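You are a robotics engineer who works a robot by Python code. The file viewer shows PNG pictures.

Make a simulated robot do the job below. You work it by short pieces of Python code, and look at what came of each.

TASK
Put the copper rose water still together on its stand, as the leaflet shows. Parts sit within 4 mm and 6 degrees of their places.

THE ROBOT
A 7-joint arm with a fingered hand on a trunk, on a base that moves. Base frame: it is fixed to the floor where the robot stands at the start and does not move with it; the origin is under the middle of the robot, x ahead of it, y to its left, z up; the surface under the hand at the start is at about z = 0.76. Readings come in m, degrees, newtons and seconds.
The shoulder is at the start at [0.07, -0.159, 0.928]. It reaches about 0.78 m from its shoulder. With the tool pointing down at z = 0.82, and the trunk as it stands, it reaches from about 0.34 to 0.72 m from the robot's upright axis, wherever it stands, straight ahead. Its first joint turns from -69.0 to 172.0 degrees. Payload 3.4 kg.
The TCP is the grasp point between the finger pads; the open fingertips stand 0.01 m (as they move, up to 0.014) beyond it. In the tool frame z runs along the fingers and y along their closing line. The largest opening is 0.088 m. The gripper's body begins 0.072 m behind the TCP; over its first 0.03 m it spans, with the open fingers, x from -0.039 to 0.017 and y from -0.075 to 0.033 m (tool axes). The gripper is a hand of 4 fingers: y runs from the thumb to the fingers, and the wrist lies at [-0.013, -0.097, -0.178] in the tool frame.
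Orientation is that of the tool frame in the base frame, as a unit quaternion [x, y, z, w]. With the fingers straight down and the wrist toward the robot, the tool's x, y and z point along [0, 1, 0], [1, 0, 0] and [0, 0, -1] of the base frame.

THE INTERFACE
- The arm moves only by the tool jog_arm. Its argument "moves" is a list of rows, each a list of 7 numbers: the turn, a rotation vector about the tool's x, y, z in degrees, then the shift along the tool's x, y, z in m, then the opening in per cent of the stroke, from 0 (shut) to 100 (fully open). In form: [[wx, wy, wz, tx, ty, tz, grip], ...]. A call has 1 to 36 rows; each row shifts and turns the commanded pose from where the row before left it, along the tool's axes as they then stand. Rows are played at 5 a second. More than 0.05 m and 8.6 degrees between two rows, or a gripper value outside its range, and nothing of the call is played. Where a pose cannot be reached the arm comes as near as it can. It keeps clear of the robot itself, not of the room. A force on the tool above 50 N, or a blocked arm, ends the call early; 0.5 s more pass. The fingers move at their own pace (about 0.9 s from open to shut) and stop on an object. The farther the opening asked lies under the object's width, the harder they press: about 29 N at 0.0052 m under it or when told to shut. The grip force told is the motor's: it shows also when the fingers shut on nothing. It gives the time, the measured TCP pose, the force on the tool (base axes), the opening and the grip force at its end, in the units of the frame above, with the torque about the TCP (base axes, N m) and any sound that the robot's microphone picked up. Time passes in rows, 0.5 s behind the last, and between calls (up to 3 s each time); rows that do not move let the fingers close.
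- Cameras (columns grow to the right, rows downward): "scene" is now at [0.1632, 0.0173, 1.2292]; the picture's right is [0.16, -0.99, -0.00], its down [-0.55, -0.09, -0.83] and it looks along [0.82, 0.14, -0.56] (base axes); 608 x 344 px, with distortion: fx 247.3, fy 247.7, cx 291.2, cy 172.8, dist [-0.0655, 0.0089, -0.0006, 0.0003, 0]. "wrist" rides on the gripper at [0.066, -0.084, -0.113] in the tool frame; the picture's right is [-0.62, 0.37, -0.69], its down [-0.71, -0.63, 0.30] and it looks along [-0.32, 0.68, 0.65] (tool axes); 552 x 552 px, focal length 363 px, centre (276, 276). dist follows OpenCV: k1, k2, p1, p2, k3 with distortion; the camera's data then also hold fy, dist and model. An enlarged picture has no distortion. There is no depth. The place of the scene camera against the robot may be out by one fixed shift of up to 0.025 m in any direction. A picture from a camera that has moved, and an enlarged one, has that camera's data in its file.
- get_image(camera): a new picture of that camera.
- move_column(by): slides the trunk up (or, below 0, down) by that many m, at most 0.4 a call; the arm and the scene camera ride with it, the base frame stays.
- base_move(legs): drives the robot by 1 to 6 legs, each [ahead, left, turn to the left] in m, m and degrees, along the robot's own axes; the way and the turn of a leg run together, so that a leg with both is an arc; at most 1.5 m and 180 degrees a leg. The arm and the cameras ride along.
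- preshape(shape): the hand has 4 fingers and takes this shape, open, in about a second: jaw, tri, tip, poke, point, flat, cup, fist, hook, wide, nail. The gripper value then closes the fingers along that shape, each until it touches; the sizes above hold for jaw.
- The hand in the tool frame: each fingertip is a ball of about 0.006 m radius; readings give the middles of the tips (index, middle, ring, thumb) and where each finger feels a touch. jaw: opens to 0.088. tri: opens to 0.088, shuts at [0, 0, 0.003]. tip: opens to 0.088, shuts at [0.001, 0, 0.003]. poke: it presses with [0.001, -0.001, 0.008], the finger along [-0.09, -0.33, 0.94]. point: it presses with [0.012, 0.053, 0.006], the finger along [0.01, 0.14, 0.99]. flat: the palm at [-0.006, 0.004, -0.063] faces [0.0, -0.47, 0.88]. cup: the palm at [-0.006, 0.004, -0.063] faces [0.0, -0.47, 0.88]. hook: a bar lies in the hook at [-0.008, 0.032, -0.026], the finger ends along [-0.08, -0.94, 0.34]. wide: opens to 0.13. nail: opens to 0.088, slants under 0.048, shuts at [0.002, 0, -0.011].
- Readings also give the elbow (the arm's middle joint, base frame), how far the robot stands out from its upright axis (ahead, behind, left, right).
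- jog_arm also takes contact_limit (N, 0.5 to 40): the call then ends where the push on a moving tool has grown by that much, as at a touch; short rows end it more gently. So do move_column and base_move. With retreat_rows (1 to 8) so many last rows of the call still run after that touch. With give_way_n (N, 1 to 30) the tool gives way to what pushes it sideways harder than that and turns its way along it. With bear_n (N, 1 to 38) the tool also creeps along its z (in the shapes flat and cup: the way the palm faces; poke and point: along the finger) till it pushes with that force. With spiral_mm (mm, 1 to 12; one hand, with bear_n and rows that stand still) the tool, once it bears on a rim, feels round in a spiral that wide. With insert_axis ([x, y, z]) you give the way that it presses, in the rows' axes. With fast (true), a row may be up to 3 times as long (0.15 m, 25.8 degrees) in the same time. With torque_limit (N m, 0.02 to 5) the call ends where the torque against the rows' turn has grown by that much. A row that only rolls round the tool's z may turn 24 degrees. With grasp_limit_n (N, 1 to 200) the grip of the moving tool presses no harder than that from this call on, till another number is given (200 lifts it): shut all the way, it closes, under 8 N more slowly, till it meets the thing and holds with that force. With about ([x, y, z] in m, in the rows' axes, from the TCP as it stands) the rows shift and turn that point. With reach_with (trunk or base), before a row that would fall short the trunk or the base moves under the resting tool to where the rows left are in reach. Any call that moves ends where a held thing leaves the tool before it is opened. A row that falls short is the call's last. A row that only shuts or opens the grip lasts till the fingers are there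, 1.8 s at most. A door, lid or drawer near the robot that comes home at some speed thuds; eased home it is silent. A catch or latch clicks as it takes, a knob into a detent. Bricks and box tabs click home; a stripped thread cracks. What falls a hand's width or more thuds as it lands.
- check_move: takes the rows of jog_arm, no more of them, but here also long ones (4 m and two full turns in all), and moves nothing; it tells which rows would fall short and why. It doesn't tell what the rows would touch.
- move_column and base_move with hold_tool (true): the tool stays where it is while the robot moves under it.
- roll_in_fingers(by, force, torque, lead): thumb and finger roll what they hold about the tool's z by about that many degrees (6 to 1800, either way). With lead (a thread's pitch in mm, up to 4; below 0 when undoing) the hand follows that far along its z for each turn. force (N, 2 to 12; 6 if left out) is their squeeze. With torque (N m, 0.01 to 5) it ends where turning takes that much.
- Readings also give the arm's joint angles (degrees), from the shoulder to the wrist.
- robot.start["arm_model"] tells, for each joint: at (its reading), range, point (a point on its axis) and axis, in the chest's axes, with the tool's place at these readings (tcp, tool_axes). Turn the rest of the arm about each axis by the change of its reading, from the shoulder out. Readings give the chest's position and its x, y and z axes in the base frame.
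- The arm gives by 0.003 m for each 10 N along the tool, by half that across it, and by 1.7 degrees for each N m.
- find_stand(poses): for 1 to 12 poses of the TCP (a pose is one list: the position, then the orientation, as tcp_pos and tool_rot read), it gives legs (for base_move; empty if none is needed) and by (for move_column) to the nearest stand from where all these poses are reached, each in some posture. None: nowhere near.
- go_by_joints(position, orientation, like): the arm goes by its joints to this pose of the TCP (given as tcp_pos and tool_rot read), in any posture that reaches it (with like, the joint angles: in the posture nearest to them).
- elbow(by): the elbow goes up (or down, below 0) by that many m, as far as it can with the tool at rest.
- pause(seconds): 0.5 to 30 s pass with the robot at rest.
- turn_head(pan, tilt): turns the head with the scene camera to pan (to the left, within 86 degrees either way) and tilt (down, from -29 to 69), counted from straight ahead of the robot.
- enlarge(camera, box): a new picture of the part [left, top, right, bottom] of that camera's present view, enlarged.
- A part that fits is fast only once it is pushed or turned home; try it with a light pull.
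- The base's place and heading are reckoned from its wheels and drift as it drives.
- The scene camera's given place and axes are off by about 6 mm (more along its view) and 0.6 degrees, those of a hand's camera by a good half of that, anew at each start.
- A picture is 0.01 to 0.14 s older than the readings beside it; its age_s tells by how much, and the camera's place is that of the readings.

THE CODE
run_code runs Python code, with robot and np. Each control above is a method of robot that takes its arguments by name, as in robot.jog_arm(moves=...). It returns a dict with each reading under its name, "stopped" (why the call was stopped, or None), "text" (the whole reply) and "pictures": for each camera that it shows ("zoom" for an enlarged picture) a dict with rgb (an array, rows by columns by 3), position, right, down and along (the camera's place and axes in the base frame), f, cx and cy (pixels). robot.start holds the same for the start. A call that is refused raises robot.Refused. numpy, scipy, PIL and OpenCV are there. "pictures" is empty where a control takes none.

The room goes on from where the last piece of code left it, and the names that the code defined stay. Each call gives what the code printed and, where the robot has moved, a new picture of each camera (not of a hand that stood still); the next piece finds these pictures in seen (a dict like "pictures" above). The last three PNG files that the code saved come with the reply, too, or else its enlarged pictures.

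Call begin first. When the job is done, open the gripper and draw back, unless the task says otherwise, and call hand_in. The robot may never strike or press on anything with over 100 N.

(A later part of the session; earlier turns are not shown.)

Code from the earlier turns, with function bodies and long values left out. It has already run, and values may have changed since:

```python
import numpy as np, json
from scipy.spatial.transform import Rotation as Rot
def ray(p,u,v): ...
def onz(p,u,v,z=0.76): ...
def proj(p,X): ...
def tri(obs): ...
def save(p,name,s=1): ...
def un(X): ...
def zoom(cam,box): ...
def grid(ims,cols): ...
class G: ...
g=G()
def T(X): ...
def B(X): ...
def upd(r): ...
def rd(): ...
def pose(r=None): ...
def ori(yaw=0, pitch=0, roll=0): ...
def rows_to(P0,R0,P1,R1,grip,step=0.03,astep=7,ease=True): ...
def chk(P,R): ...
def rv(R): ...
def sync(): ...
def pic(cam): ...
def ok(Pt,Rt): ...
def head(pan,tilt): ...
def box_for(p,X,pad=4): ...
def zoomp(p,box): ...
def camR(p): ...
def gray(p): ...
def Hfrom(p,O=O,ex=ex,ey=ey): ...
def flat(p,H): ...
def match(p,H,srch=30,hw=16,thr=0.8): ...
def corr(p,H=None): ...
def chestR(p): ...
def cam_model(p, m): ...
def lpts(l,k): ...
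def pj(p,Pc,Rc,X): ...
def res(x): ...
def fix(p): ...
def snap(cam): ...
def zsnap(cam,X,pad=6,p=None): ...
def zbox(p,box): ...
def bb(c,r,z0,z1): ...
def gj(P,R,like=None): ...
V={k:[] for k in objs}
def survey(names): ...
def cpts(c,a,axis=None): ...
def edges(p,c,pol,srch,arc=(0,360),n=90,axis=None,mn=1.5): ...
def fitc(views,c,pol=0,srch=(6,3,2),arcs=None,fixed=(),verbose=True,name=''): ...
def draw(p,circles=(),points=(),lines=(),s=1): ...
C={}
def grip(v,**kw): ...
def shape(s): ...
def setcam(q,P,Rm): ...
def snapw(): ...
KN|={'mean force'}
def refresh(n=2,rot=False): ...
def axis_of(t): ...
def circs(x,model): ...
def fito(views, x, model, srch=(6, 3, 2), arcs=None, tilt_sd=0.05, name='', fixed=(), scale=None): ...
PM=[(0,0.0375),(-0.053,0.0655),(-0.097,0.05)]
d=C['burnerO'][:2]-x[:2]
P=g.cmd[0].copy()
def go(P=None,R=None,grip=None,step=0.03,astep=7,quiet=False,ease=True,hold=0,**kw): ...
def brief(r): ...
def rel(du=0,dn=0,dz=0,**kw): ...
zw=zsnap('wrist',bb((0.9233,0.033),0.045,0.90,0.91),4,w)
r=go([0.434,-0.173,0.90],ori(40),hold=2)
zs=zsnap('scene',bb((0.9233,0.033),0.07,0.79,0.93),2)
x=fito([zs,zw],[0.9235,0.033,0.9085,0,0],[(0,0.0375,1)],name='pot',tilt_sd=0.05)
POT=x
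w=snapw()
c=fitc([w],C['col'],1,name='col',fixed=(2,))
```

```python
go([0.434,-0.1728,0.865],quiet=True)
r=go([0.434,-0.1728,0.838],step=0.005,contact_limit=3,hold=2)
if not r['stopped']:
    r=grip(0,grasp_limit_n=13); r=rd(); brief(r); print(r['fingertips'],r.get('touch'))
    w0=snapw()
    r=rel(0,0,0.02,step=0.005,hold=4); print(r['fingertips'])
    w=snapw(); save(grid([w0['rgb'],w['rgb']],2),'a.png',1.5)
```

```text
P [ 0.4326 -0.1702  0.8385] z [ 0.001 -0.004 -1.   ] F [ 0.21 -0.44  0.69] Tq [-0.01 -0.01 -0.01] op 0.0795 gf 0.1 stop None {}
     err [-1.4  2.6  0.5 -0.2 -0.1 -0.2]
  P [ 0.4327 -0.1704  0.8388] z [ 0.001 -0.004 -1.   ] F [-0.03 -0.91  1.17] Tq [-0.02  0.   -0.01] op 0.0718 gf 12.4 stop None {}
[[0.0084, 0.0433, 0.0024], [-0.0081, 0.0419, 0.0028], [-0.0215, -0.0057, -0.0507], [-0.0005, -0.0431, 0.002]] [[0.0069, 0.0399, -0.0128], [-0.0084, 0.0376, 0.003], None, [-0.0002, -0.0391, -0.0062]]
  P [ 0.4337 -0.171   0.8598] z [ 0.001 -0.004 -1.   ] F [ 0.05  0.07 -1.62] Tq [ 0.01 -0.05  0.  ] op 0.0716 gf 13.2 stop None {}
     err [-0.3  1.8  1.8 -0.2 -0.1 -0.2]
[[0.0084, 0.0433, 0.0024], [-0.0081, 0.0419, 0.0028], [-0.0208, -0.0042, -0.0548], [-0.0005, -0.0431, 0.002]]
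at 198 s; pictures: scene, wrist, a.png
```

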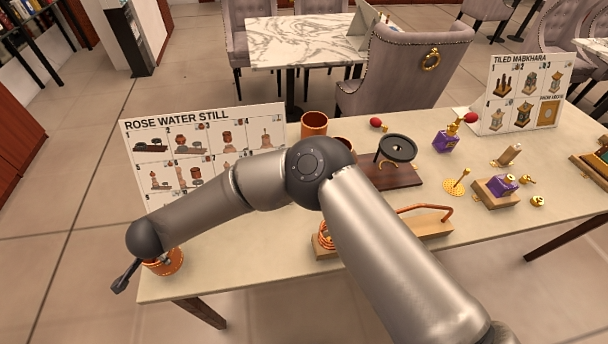

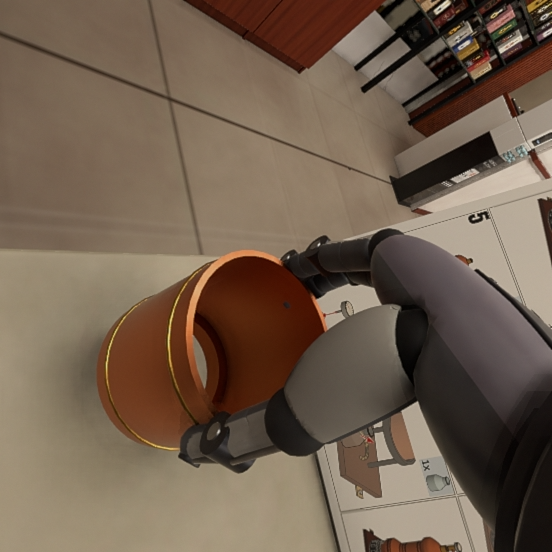

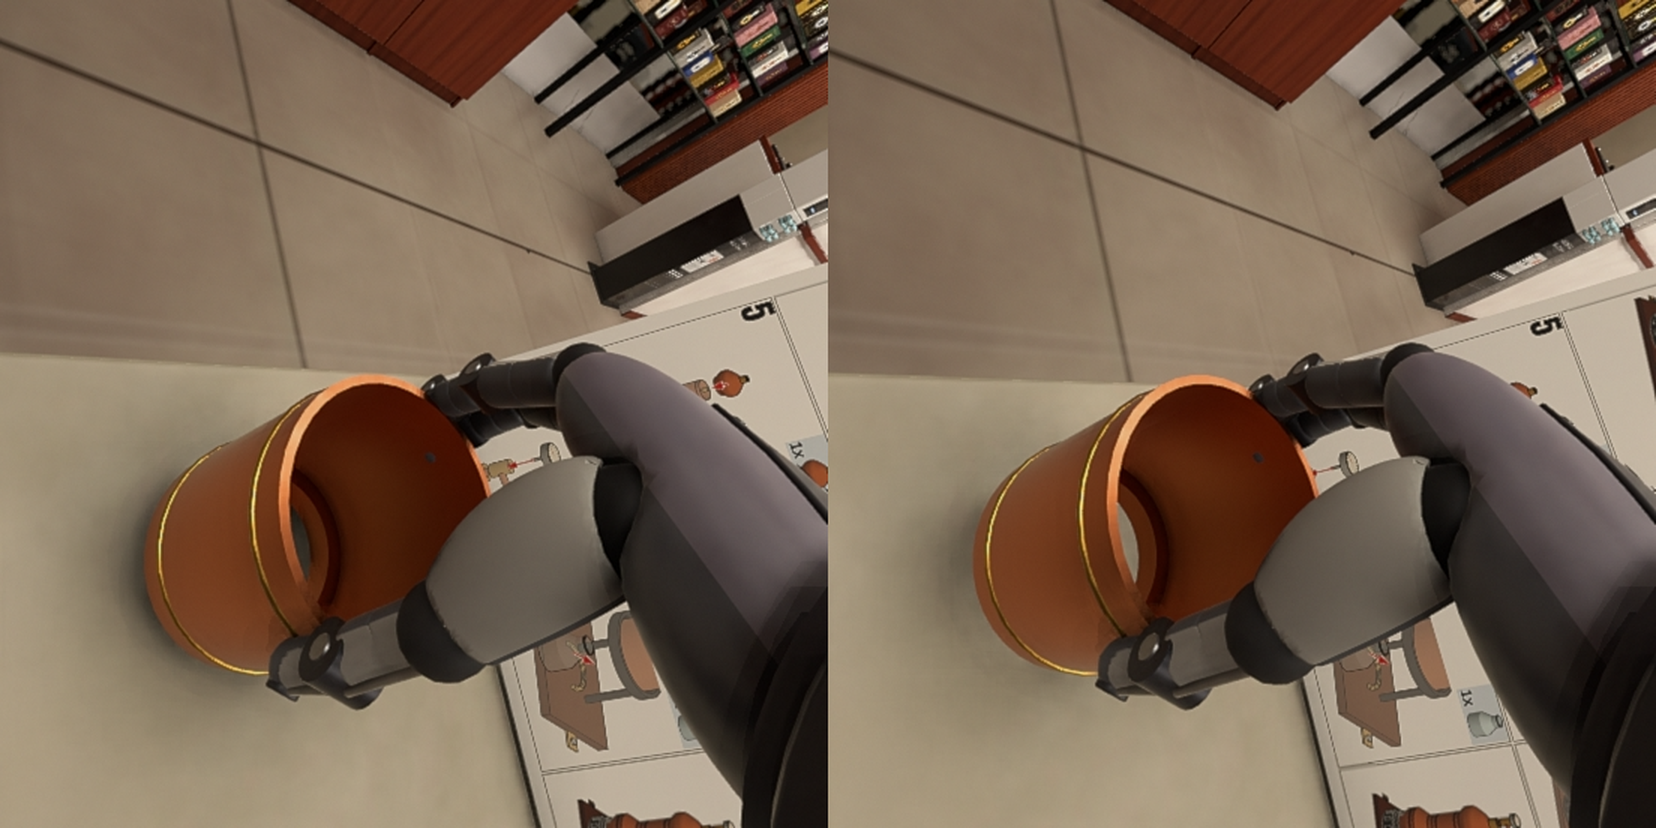

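```python
go([0.434,-0.1728,1.0],step=0.015,quiet=True)
go([0.70,-0.11,1.05],ori(22),step=0.018,astep=3,quiet=True)
r=go([0.923,0.032,1.05],ori(0),step=0.018,astep=3,hold=2)
r=go([0.923,0.032,1.005],step=0.01,hold=2); print(r['joint angles']); refresh()
zs=zsnap('scene',bb((0.9233,0.033),0.05,0.89,1.02),2); w=snapw()
x=fito([zs,w],[*g.cmd[0][:2],g.cmd[0][2]+0.010,0,0],[(0,0.0375,1)],srch=(8,4,2),name='col',tilt_sd=0.003)
CM=[(0,0.0375),(-0.076,0.040),(-0.088,0.0355)]
save(grid([draw(zs,circs(x,CM)+circs(POT,PM[:1])),draw(w,circs(x,CM)+circs(POT,PM[:1]))],2),'a.png',1.5); save(zs,'b.png',2)
```

```text
P [0.9226 0.0313 1.0491] z [-0.002 -0.002 -1.   ] F [ 0.16  0.65 -1.7 ] Tq [-0.03 -0.    0.01] op 0.072 gf 13.2 stop None {}
     err [-0.4 -0.7 -0.9 -0.1  0.1 -0.3]
  P [0.9216 0.0311 1.0044] z [-0.    -0.002 -1.   ] F [-0.24  0.23 -1.63] Tq [-0.03 -0.01 -0.02] op 0.0713 gf 12.9 stop None {}
     err [-1.4 -0.9 -0.6 -0.1  0.  -0.3]
[116.6, 48.4, 61.5, 83.4, 86.3, 53.4, -141.9]
col [0.9238 0.0338 1.0112] tilt deg [ 1.17 -1.75] n [45, 33] med px 0.31
at 211 s; pictures: scene, wrist, a.png, b.png
```

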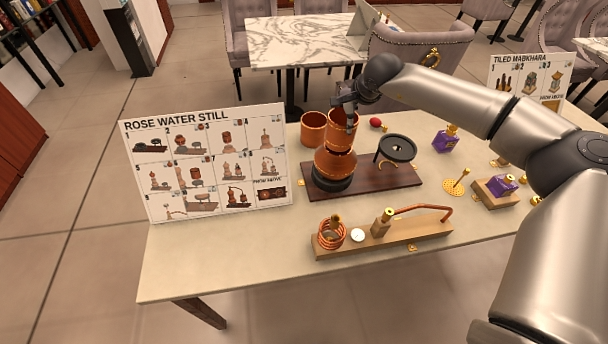

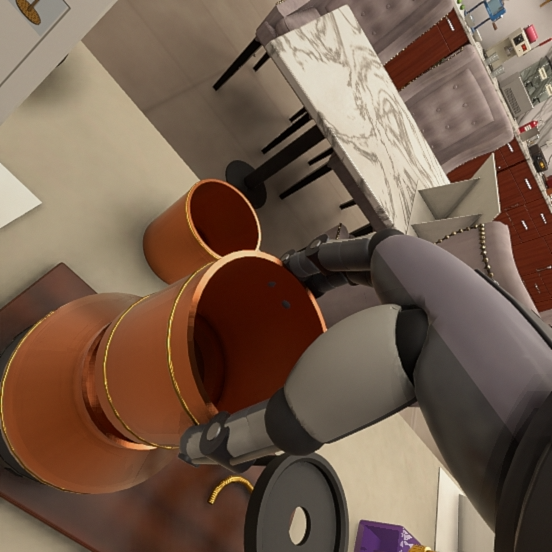

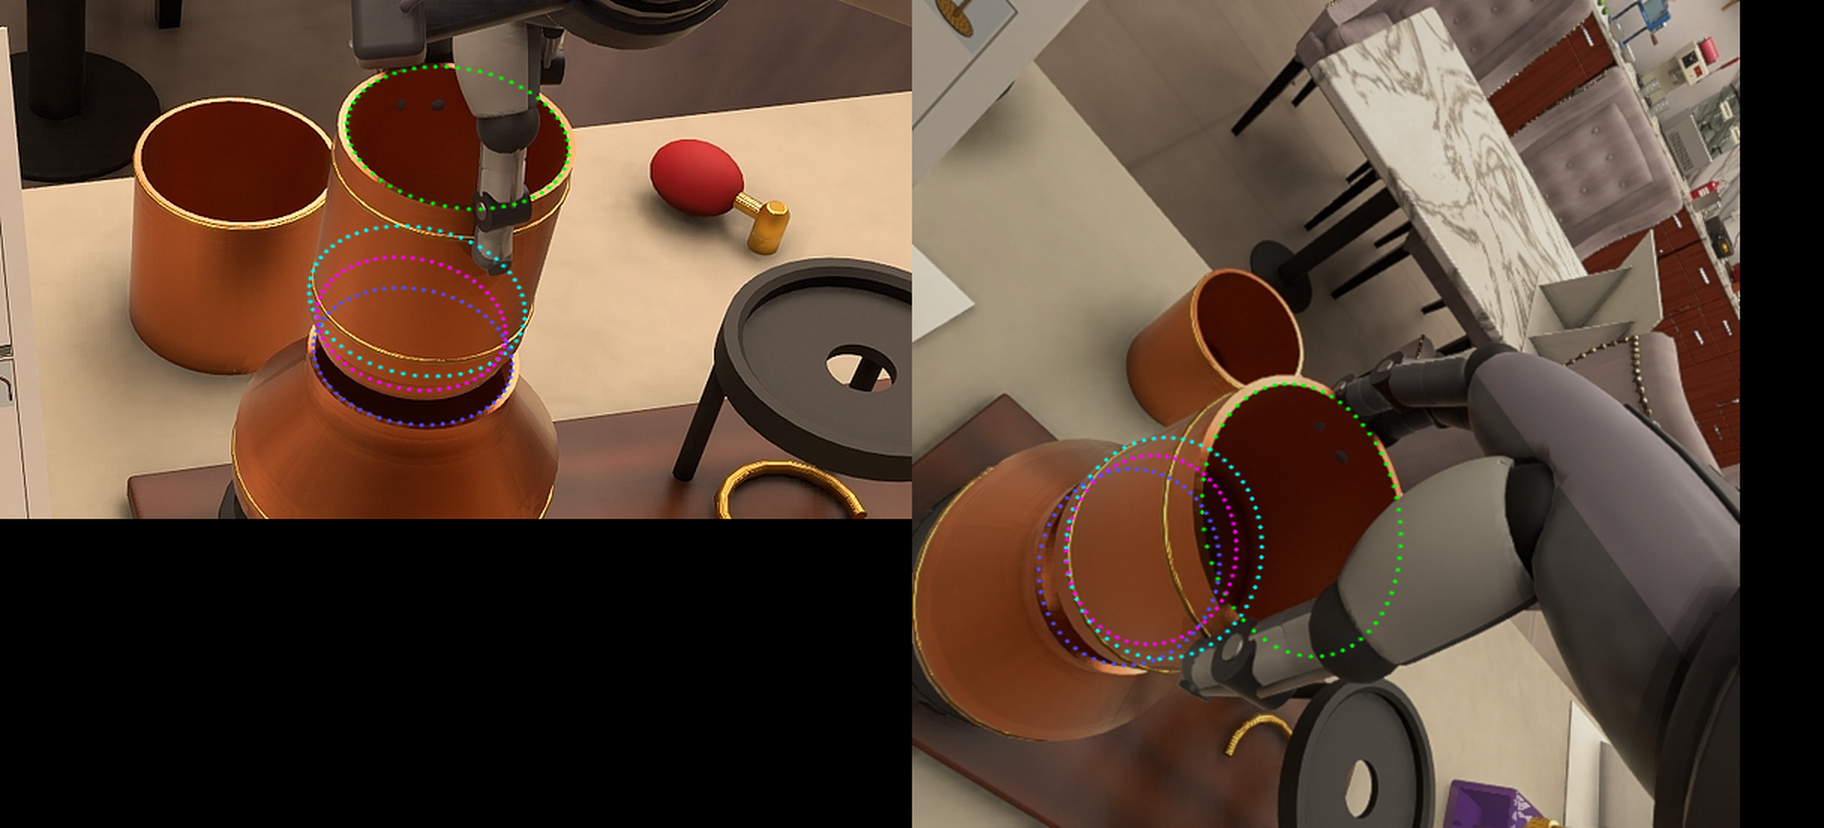

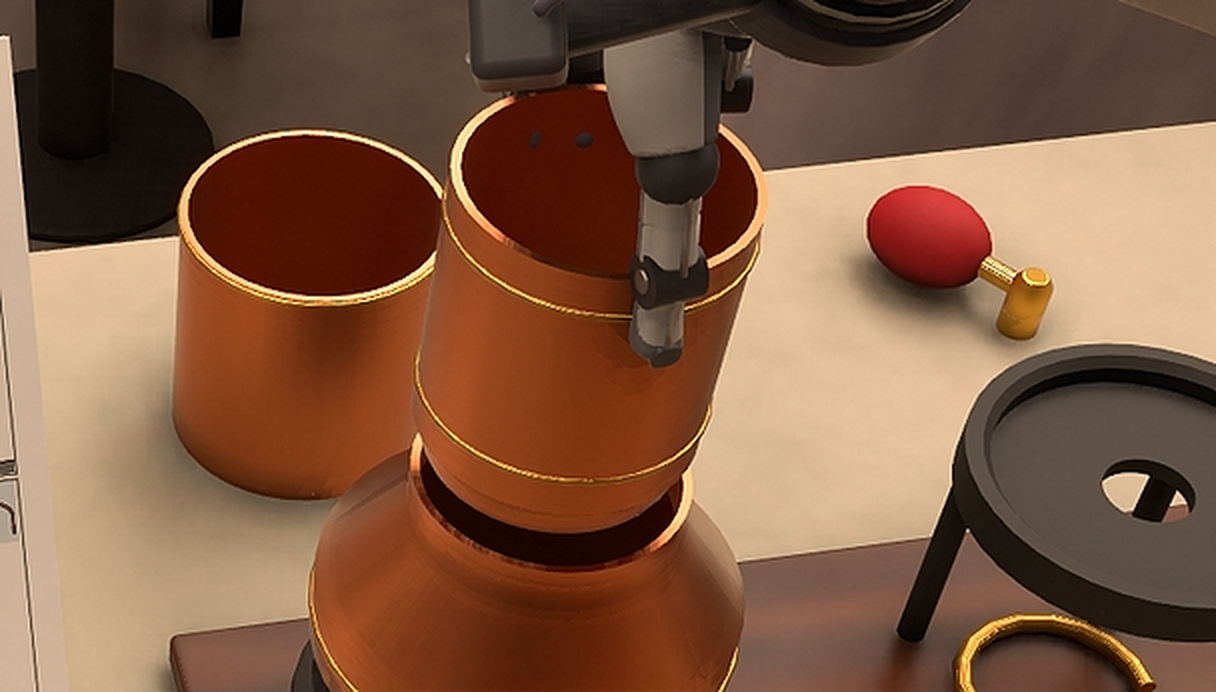

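```python
P,R=g.cmd
zc=P[2]+0.0095
for v,nm,arc in ((zs,'scene',(170,350)),(w,'wrist',(150,290))):
    a=fitc([v],[0.923,0.032,zc,0.0375],1,fixed=(2,3),name=nm+' col',srch=(5,3,2))
    b=fitc([v],[0.923,0.032,0.910,0.0375],1,fixed=(2,3),name=nm+' pot',arcs=[arc],srch=(4,3,2))
    print('   diff',(b-a)[:2])
print(np.abs(w['rgb'].astype(int)).mean())
a=fitc([zs,w],[0.923,0.032,zc,0.0375],1,fixed=(3,),name='col both')
```

```text
scene col [0.9226 0.0319 1.0137 0.0375] n [62] med px 0.48
scene pot [0.9238 0.0327 0.91   0.0375] n [90] med px 0.13
   diff [0.0012 0.0008]
wrist col [0.9232 0.0317 1.0137 0.0375] n [51] med px 0.31
wrist pot [0.922  0.0304 0.91   0.0375] n [76] med px 0.32
   diff [-0.0013 -0.0012]
90.37915703983757
col both [0.9234 0.0332 1.0125 0.0375] n [60, 51] med px 0.48
at 211 s; pictures: none, as the robot has not moved
```

```python
r=rel(0,0,-0.034,step=0.002,contact_limit=4,ease=False); brief(rd())
zs=zsnap('scene',bb((0.9233,0.033),0.05,0.88,1.0),2); save(zs,'a.png',1.6)
```

```text
P [0.9227 0.0313 0.9933] z [-0.002 -0.002 -1.   ] F [0.22 0.05 0.3 ] Tq [-0.    0.03  0.01] op 0.0714 gf 13.1 stop stopped in row 10: contact {}
     err [ 0.6  0.1  0.  -0.1  0.1 -0.3]
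  P [0.9227 0.0313 0.9933] z [-0.004  0.    -1.   ] F [ 0.47  0.33 -0.13] Tq [-0.05 -0.02  0.01] op 0.0719 gf 12.7 stop None {}
at 214 s; pictures: scene, wrist, a.png
```

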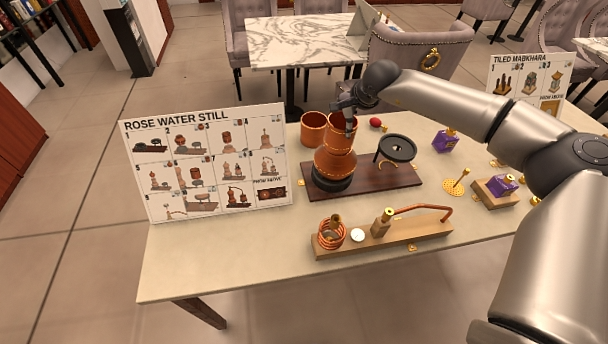

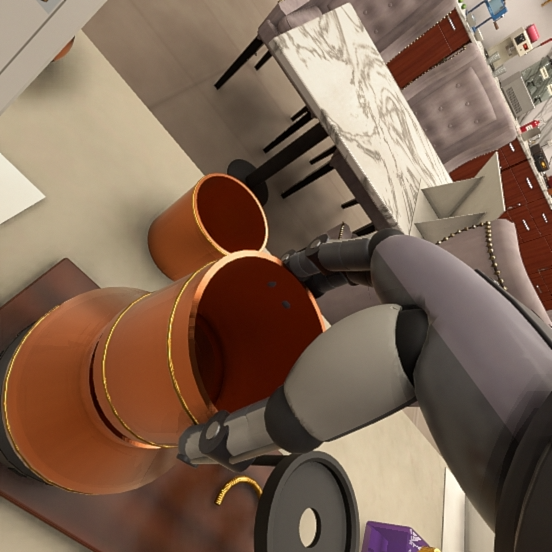

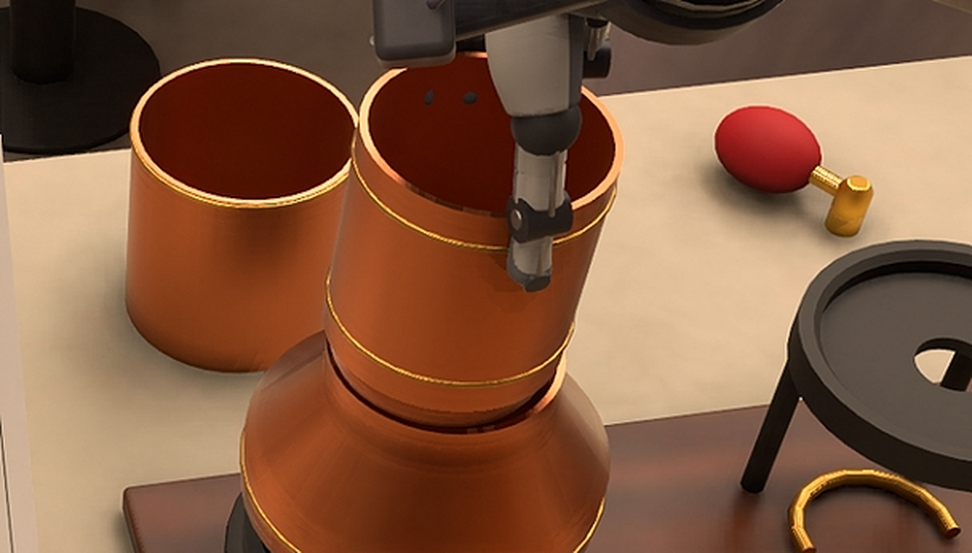

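```python
zs=zsnap('scene',bb((0.9233,0.033),0.04,0.905,0.915),0); w=snapw(); zw=zsnap('wrist',bb((0.9233,0.033),0.04,0.905,0.915),0,w)
save(zs,'a.png',2); save(zw,'b.png',1.6)
r=upd(robot.pause(seconds=3)); brief(r)
for k,v in [('sieveD',V['sieve'])]:
    X,e=tri([(v[0],221,257),(v[1],217,267)]); print(X,e); print(fitc(v,[*X,0.0335],0,srch=(5,3,2)))
```

```text
P [0.9227 0.0313 0.9933] z [-0.004  0.    -1.   ] F [0.78 0.18 0.27] Tq [-0.03  0.02  0.  ] op 0.0719 gf 13.4 stop None {}
[ 1.315  -0.0746  0.7594] [0.0001 0.0001]
 [ 1.3161 -0.0747  0.7575  0.0339] n [54, 59] med px 0.67
[ 1.3161 -0.0747  0.7575  0.0339]
at 217 s; pictures: scene, wrist, a.png, b.png
```

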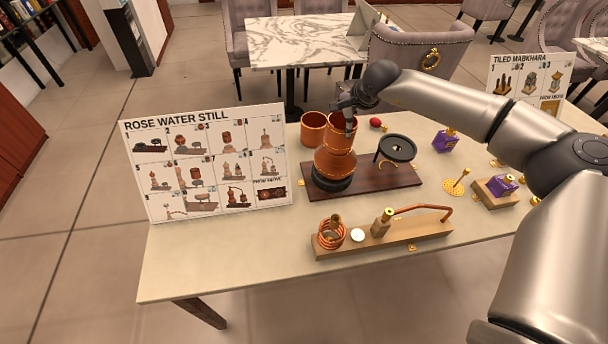

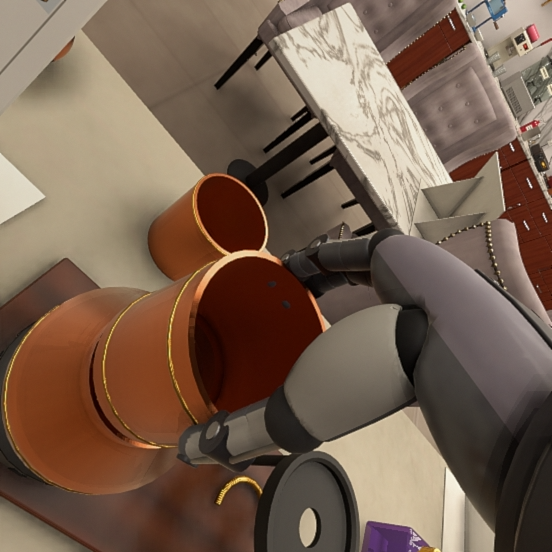

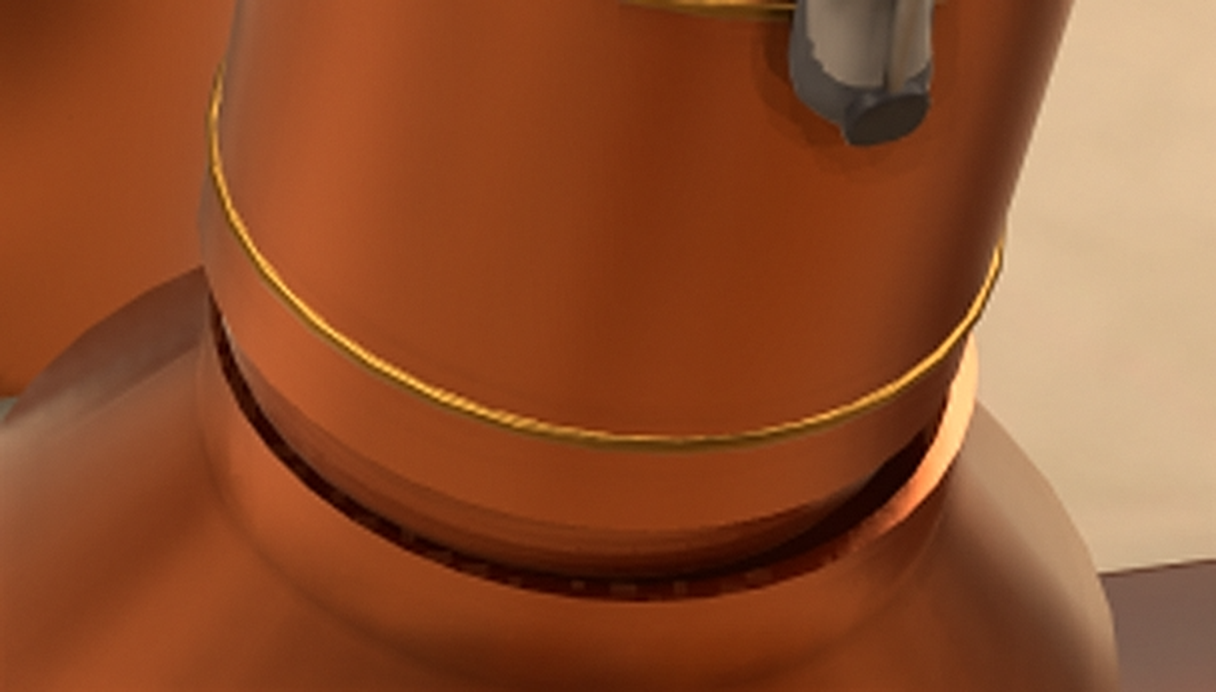

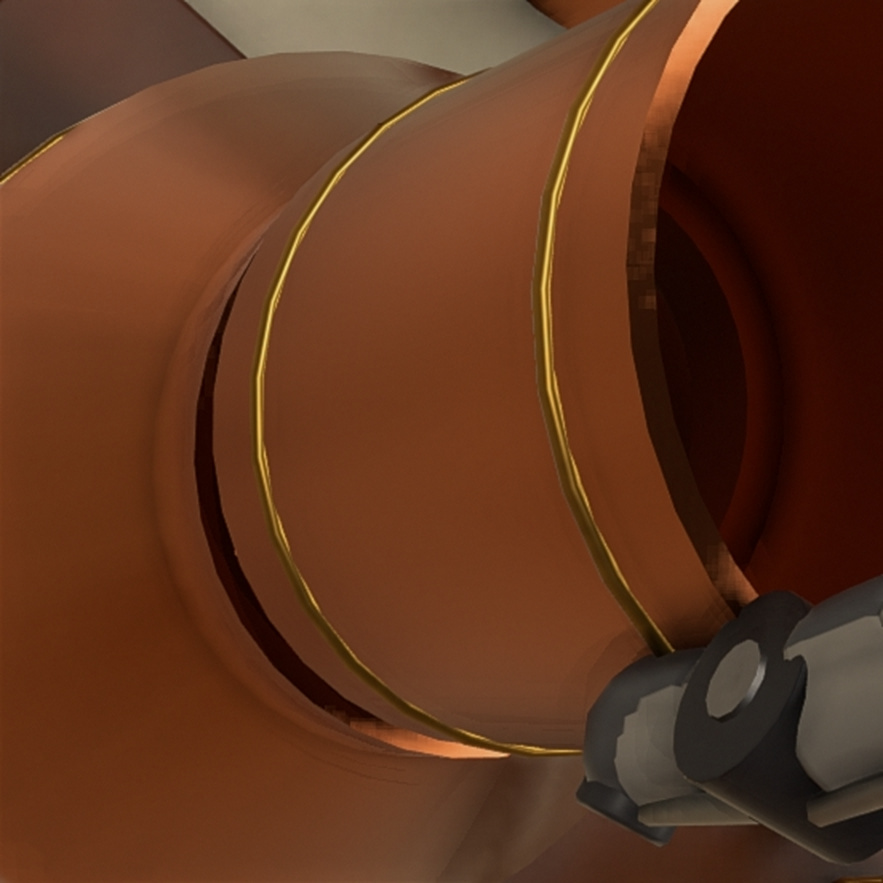

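```python
rel(0.0013,0.0004,0.0005,hold=2)
r=rel(0,0,-0.02,step=0.0015,contact_limit=4,ease=False); brief(rd())
zs=zsnap('scene',bb((0.9233,0.033),0.04,0.905,0.915),0); save(zs,'a.png',1.6)
```

```text
P [0.9232 0.03   0.9921] z [-0.004 -0.002 -1.   ] F [ 0.76  0.18 -0.21] Tq [-0.01  0.01  0.01] op 0.0719 gf 13.0 stop None {}
     err [-0.2 -1.6 -1.7 -0.1  0.2 -0.3]
  P [0.9234 0.0301 0.9916] z [-0.004 -0.002 -1.   ] F [0.54 1.41 0.8 ] Tq [-0.02  0.   -0.01] op 0.0719 gf 12.9 stop stopped in row 4:  contact {}
     err [ 0.  -1.5  0.  -0.1  0.2 -0.3]
  P [0.9225 0.0315 0.9923] z [-0.004 -0.002 -1.   ] F [0.66 0.35 0.8 ] Tq [-0.03  0.05 -0.03] op 0.0719 gf 12.4 stop None {}
at 220 s; pictures: scene, wrist, a.png
```

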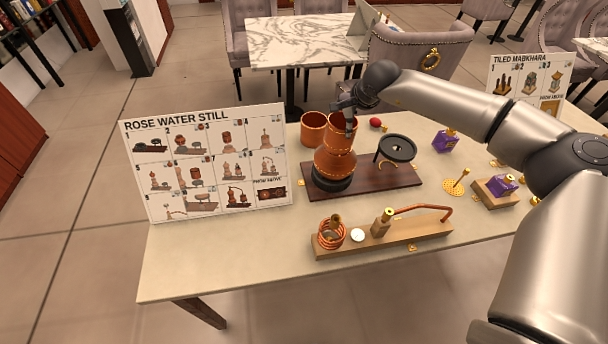

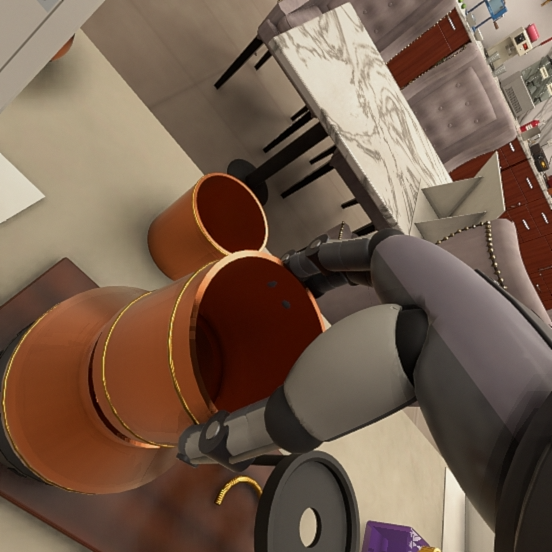

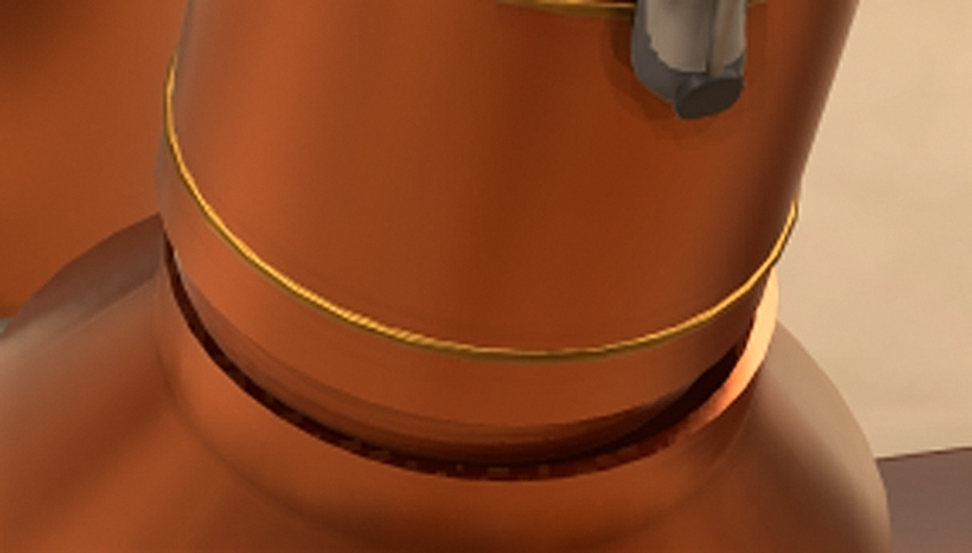

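```python
rel(0,0,0.005,hold=2,quiet=True)
rel(0.0015,0.0012,0,hold=3)
zs=zsnap('scene',bb((0.9233,0.033),0.04,0.905,0.915),0); save(zs,'a.png',1.6)
r=rel(0,0,-0.024,step=0.0015,contact_limit=4,ease=False); brief(rd())
zs=zsnap('scene',bb((0.9233,0.033),0.04,0.905,0.915),0); save(zs,'b.png',1.6)
```

```text
P [0.9242 0.0314 0.9954] z [-0.002 -0.002 -1.   ] F [ 0.2  -0.24 -1.67] Tq [-0.02  0.01 -0.03] op 0.0729 gf 13.0 stop None {}
     err [-0.7 -1.4 -1.2 -0.1  0.1 -0.3]
  P [0.9245 0.031  0.9836] z [-0.002 -0.002 -1.   ] F [-0.87 -0.2  -0.8 ] Tq [-0.02 -0.03  0.01] op 0.0731 gf 13.2 stop stopped in row 13: contact {}
     err [-0.3 -1.8  0.  -0.1  0.1 -0.3]
  P [0.9244 0.031  0.9835] z [-0.002 -0.002 -1.   ] F [-0.33 -0.1  -0.14] Tq [-0.   -0.05  0.02] op 0.0731 gf 13.2 stop None {}
at 225 s; pictures: scene, wrist, a.png, b.png
```

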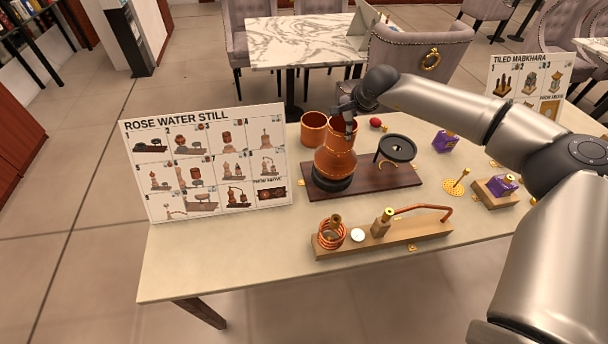

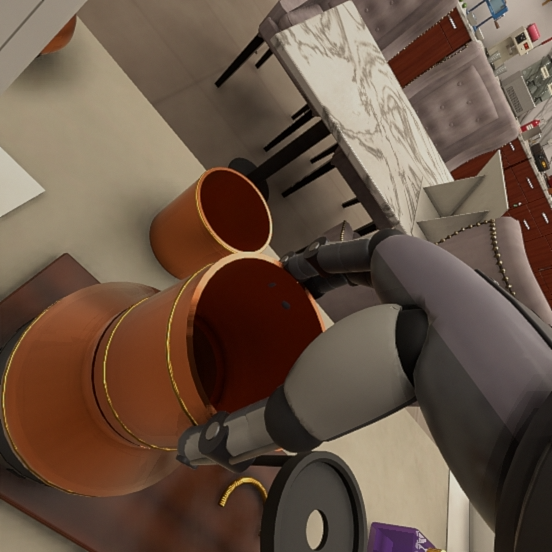

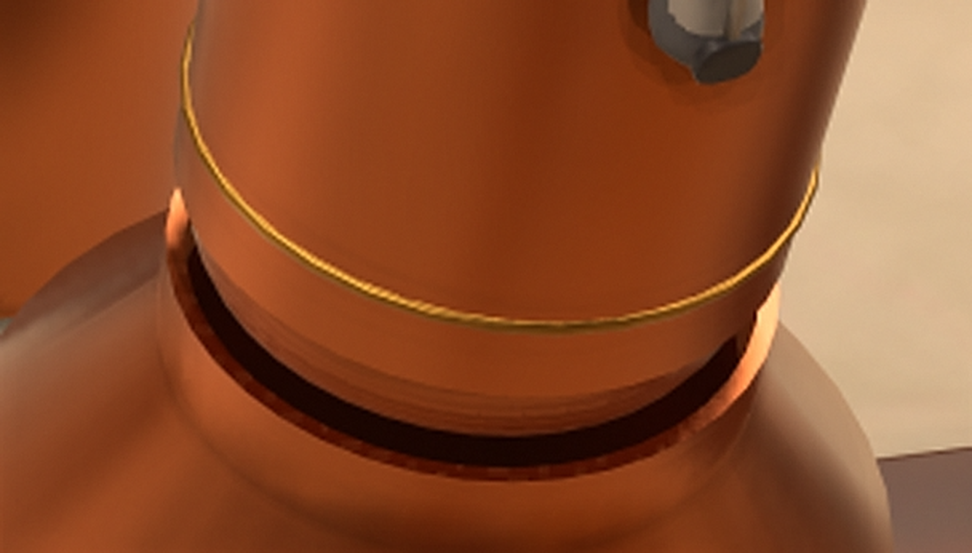

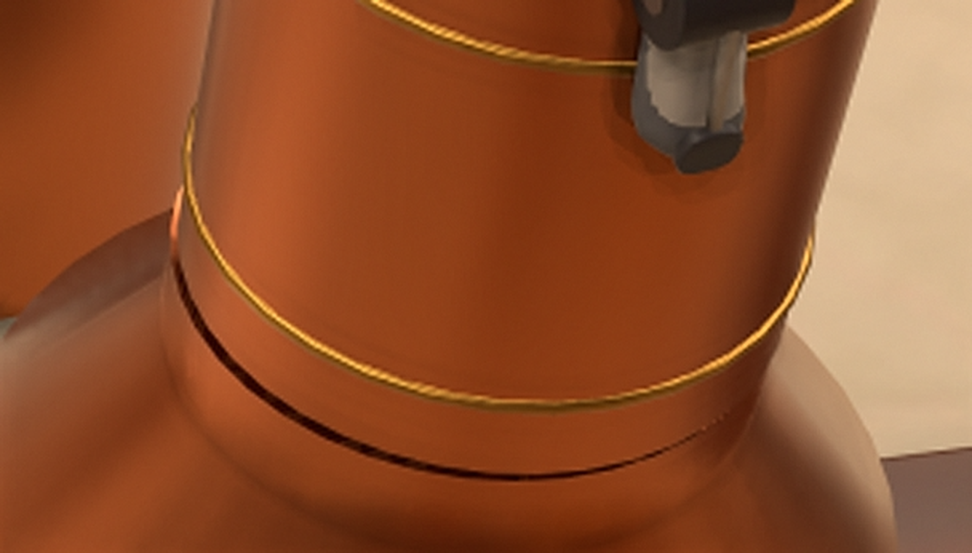

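```python
rel(-0.001,0,0,hold=2,quiet=True)
r=rel(0,0,-0.005,step=0.001,contact_limit=3,ease=False)
r=grip(100); brief(rd())
rel(0,0,0.025,step=0.005,contact_limit=4,quiet=True)
r=rel(0,0,0.035,hold=2); refresh()
w=snapw(); zw=zsnap('wrist',bb((0.9233,0.033),0.045,0.98,1.0),4,w)
zs=zsnap('scene',bb((0.9233,0.033),0.07,0.80,1.0),2)
x=fito([zw],[0.9235,0.033,0.993,0,0],[(0,0.0375,1)],name='col w',tilt_sd=0.05)
x2=fito([zs],[0.9235,0.033,0.993,0,0],[(0,0.0375,1)],name='col s',tilt_sd=0.05)
COL=fito([zs,zw],x,[(0,0.0375,1)],name='col',tilt_sd=0.001)
save(grid([draw(zs,circs(COL,PM[:1])),draw(zw,circs(COL,PM[:1]))],2),'a.png',1.5)
```

```text
P [0.9238 0.0328 0.9813] z [-0.002 -0.002 -1.   ] F [ 0.7  -0.06  0.4 ] Tq [ 0.02 -0.01  0.02] op 0.0731 gf 12.7 stop stopped in row 5:  contact {}
     err [-0.1  0.   0.  -0.1  0.1 -0.3]
  P [0.9238 0.033  0.9812] z [-0.002 -0.002 -1.   ] F [0.15 0.58 0.4 ] Tq [-0.02  0.   -0.02] op 0.0813 gf 0.0 stop None {}
  P [0.924  0.0304 1.0424] z [-0.004 -0.002 -1.   ] F [ 0.14  0.28 -0.01] Tq [0.03 0.   0.01] op 0.0813 gf 0.1 stop None {}
     err [ 0.1 -2.4  1.1 -0.1  0.2 -0.3]
col w [0.9256 0.0321 0.991 ] tilt deg [-0.19  0.12] n [55] med px 0.11
col s [0.9255 0.0349 0.9883] tilt deg [-0.01 -0.02] n [56] med px 0.04
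col [0.9256 0.0321 0.9909] tilt deg [-0.03 -0.  ] n [53, 56] med px 0.25
at 238 s; pictures: scene, wrist, a.png
```

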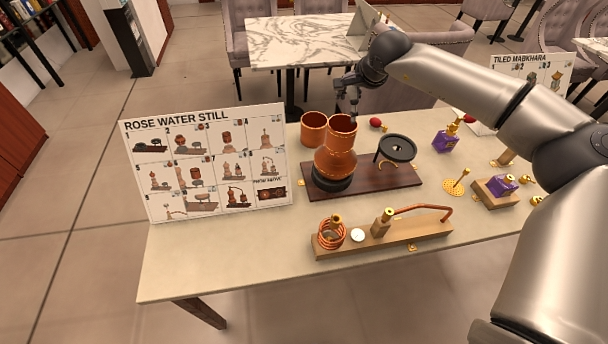

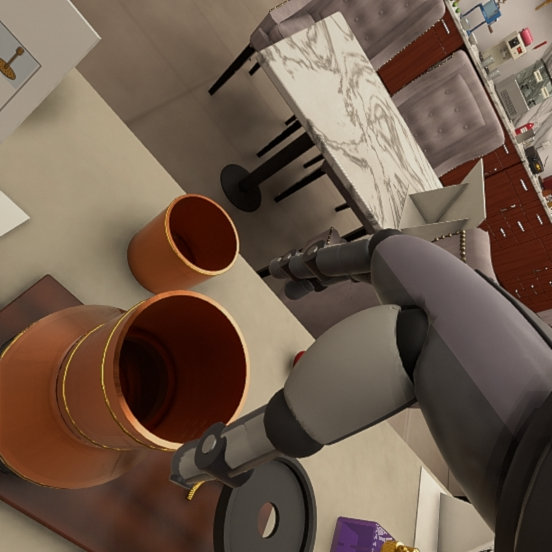

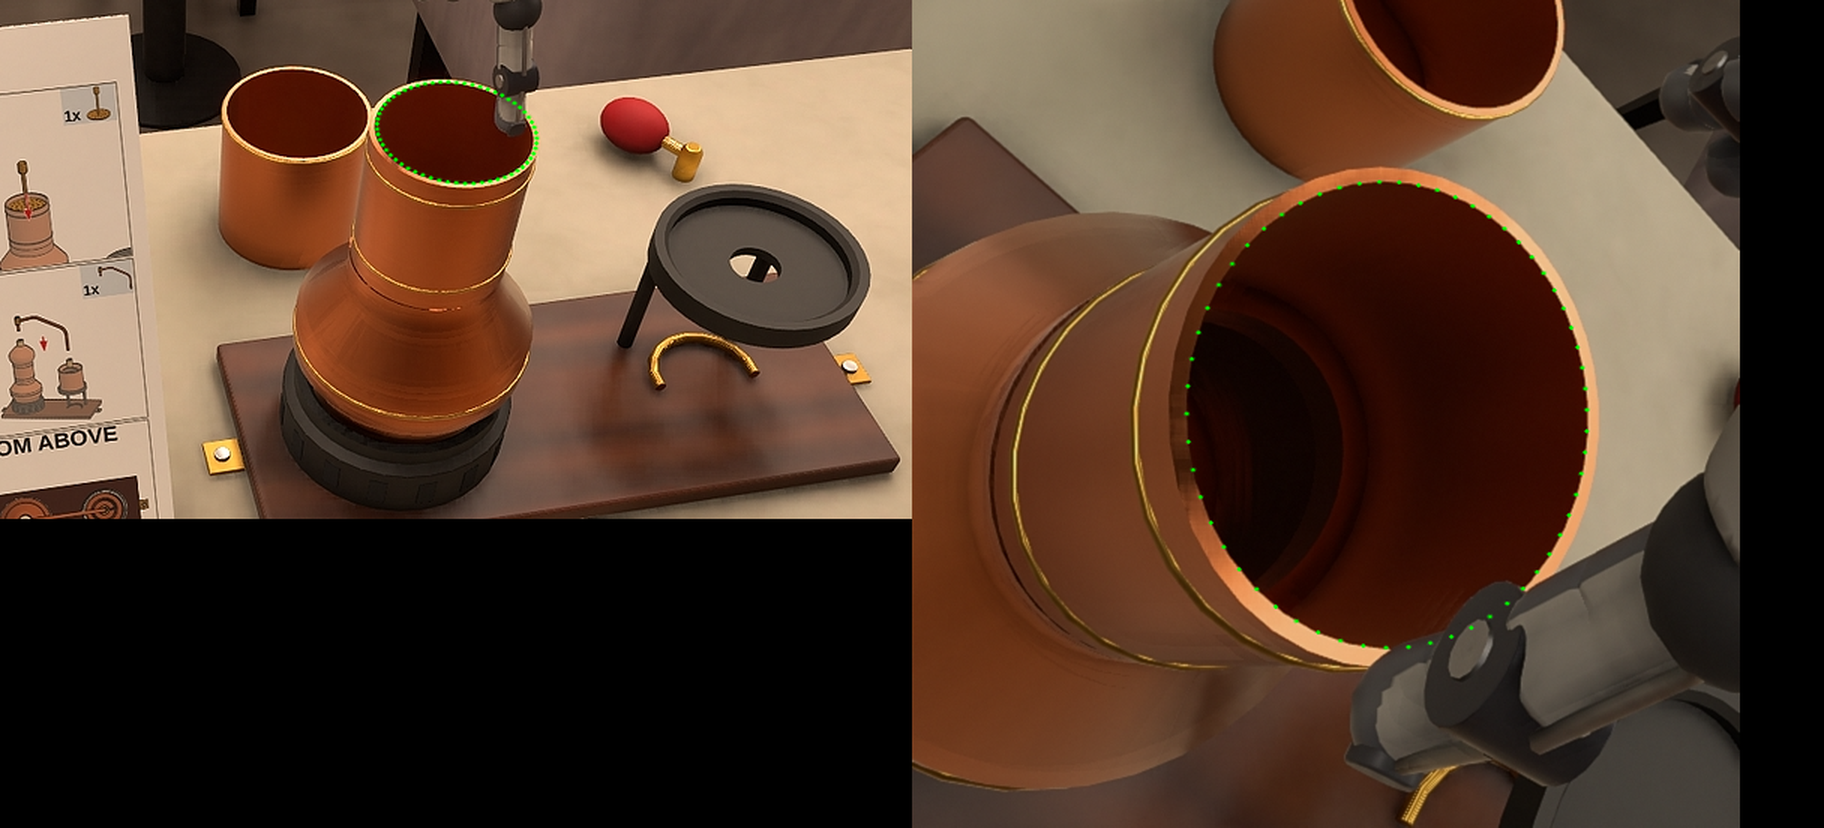

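```python
s=snap('scene')
zb=zsnap('scene',bb((0.9233,0.033),0.066,0.79,0.88),0,s); zr=zsnap('scene',bb(C['ringO'],0.06,0.86,0.88),0,s); zc_=zsnap('scene',bb((0.9233,0.033),0.042,0.90,0.99),0,s)
rr=fitc([zr],C['ringO'],0,fixed=(2,3),name='ring',srch=(4,3,2))
bo=fitc([zb],C['burnerO'],0,fixed=(2,3),arcs=[(160,310)],name='burner',srch=(4,3,2))
cc=fitc([zc_],[*COL[:2],0.9895,0.0375],1,fixed=(2,3),name='col',srch=(6,3,2))
save(grid([draw(zb,[bo]),draw(zc_,[cc]),draw(zr,[rr])],2),'a.png',1.5)
```

```text
ring [1.1232 0.0344 0.8763 0.058 ] n [89] med px 0.24
burner [0.923  0.0342 0.8174 0.06  ] n [80] med px 0.21
col [0.9249 0.0337 0.9895 0.0375] n [85] med px 0.02
at 240 s; pictures: a.png
```

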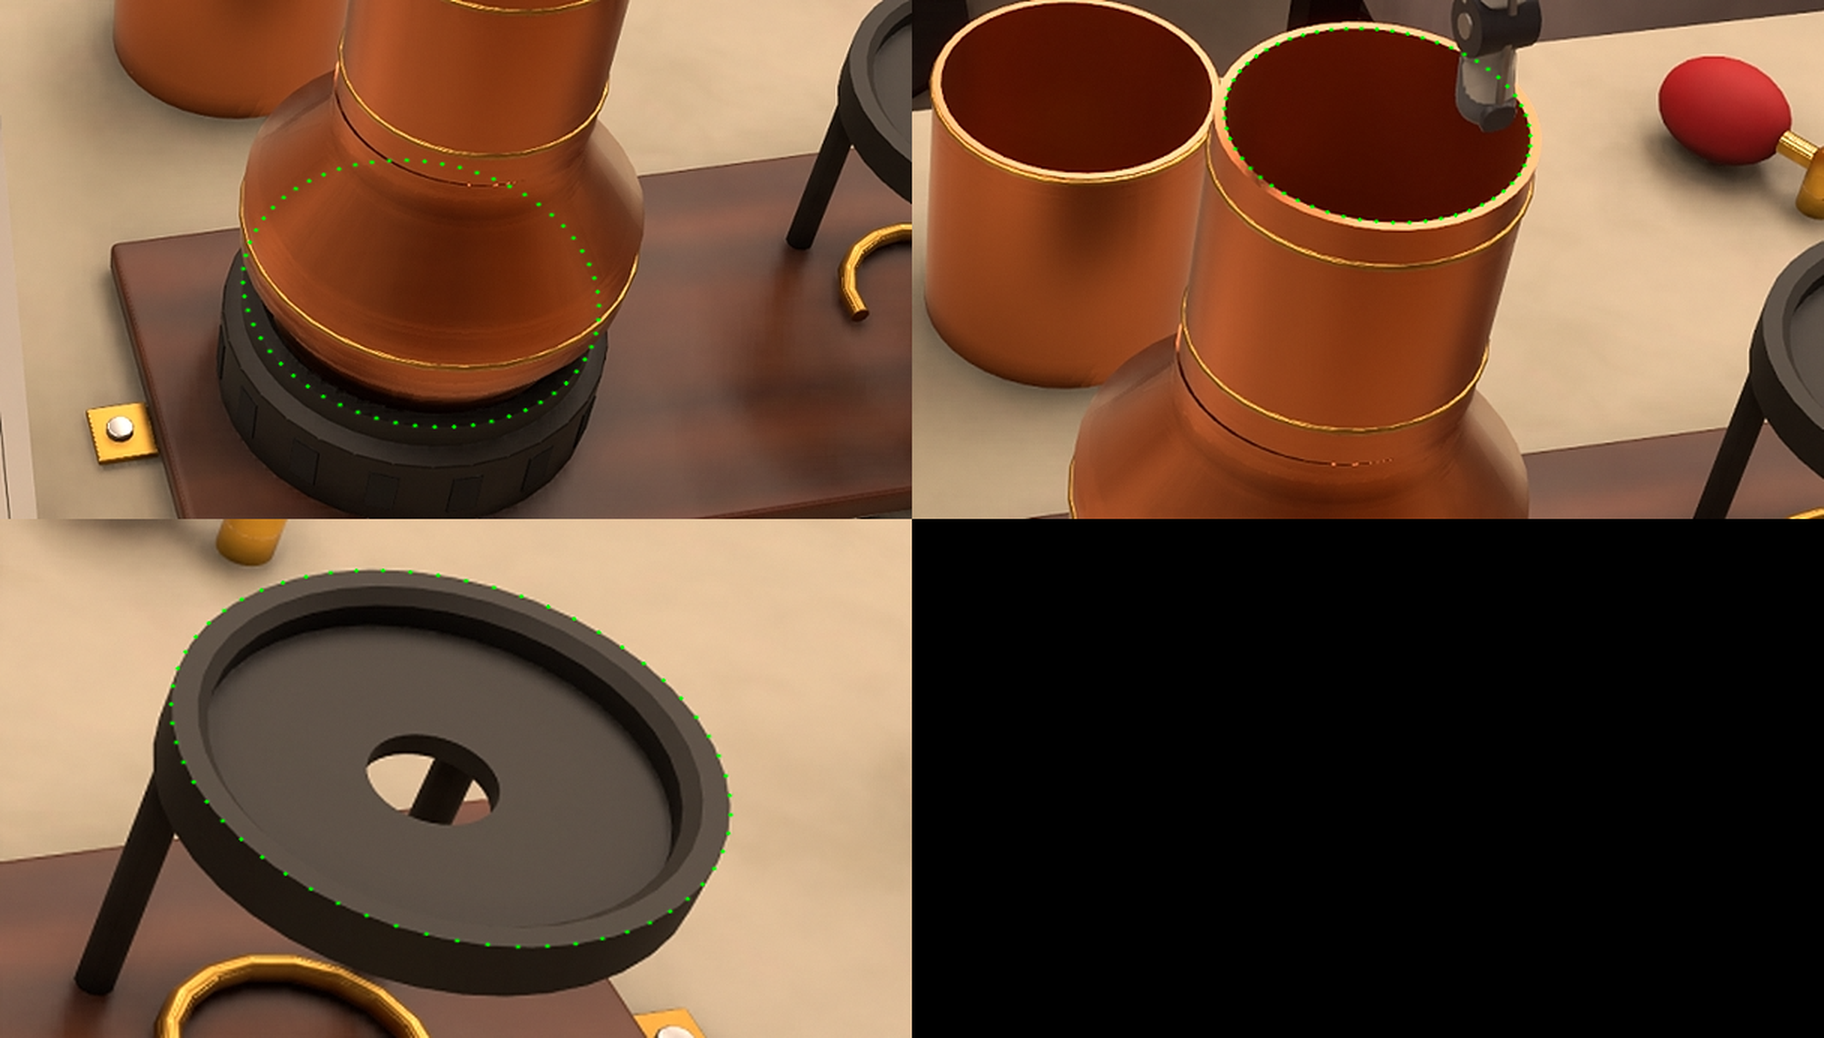

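```python
def colpos():
    z=zsnap('scene',bb((0.9233,0.033),0.042,0.90,0.99),0); return fitc([z],[0.924,0.034,0.9895,0.0375],1,fixed=(2,3),name='col',srch=(6,3,2)),z
go([0.9252,0.0322,1.005],quiet=True)
r=go([0.9252,0.0322,0.982],step=0.005,contact_limit=3,hold=2)
r=grip(0,grasp_limit_n=10); brief(rd()); c,z=colpos()
for i in range(3):
    d=np.array([0.9231,0.0342])-c[:2]
    if np.linalg.norm(d)<0.0006: break
    rel(d[0],d[1],0,hold=3); c,z=colpos()
save(z,'a.png',1.5)
```

```text
P [0.9246 0.032  0.9821] z [-0.002 -0.002 -1.   ] F [-0.15  0.44  0.6 ] Tq [ 0.   -0.03 -0.01] op 0.0789 gf 0.0 stop None {}
     err [-0.6 -0.2  0.1 -0.1  0.1 -0.3]
  P [0.925  0.0327 0.9829] z [-0.002 -0.002 -1.   ] F [-0.61 -0.85  0.74] Tq [ 0.03  0.02 -0.06] op 0.0744 gf 9.7 stop None {}
col [0.925  0.0342 0.9895 0.0375] n [71] med px 0.24
  P [0.9224 0.0313 0.9834] z [-0.002 -0.002 -1.   ] F [1.04 0.01 0.98] Tq [ 0.04  0.03 -0.01] op 0.0745 gf 10.0 stop None {}
     err [-1.  -0.9  1.4 -0.1  0.1 -0.3]
col [0.9239 0.0343 0.9895 0.0375] n [71] med px 0.22
  P [0.9214 0.0313 0.9831] z [-0.004  0.    -1.   ] F [0.98 0.3  1.86] Tq [ 0.04  0.02 -0.01] op 0.0749 gf 10.3 stop None {}
     err [-1.1 -0.9  1.1  0.   0.2 -0.3]
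col [0.9229 0.0343 0.9895 0.0375] n [69] med px 0.19
at 250 s; pictures: scene, wrist, a.png
```

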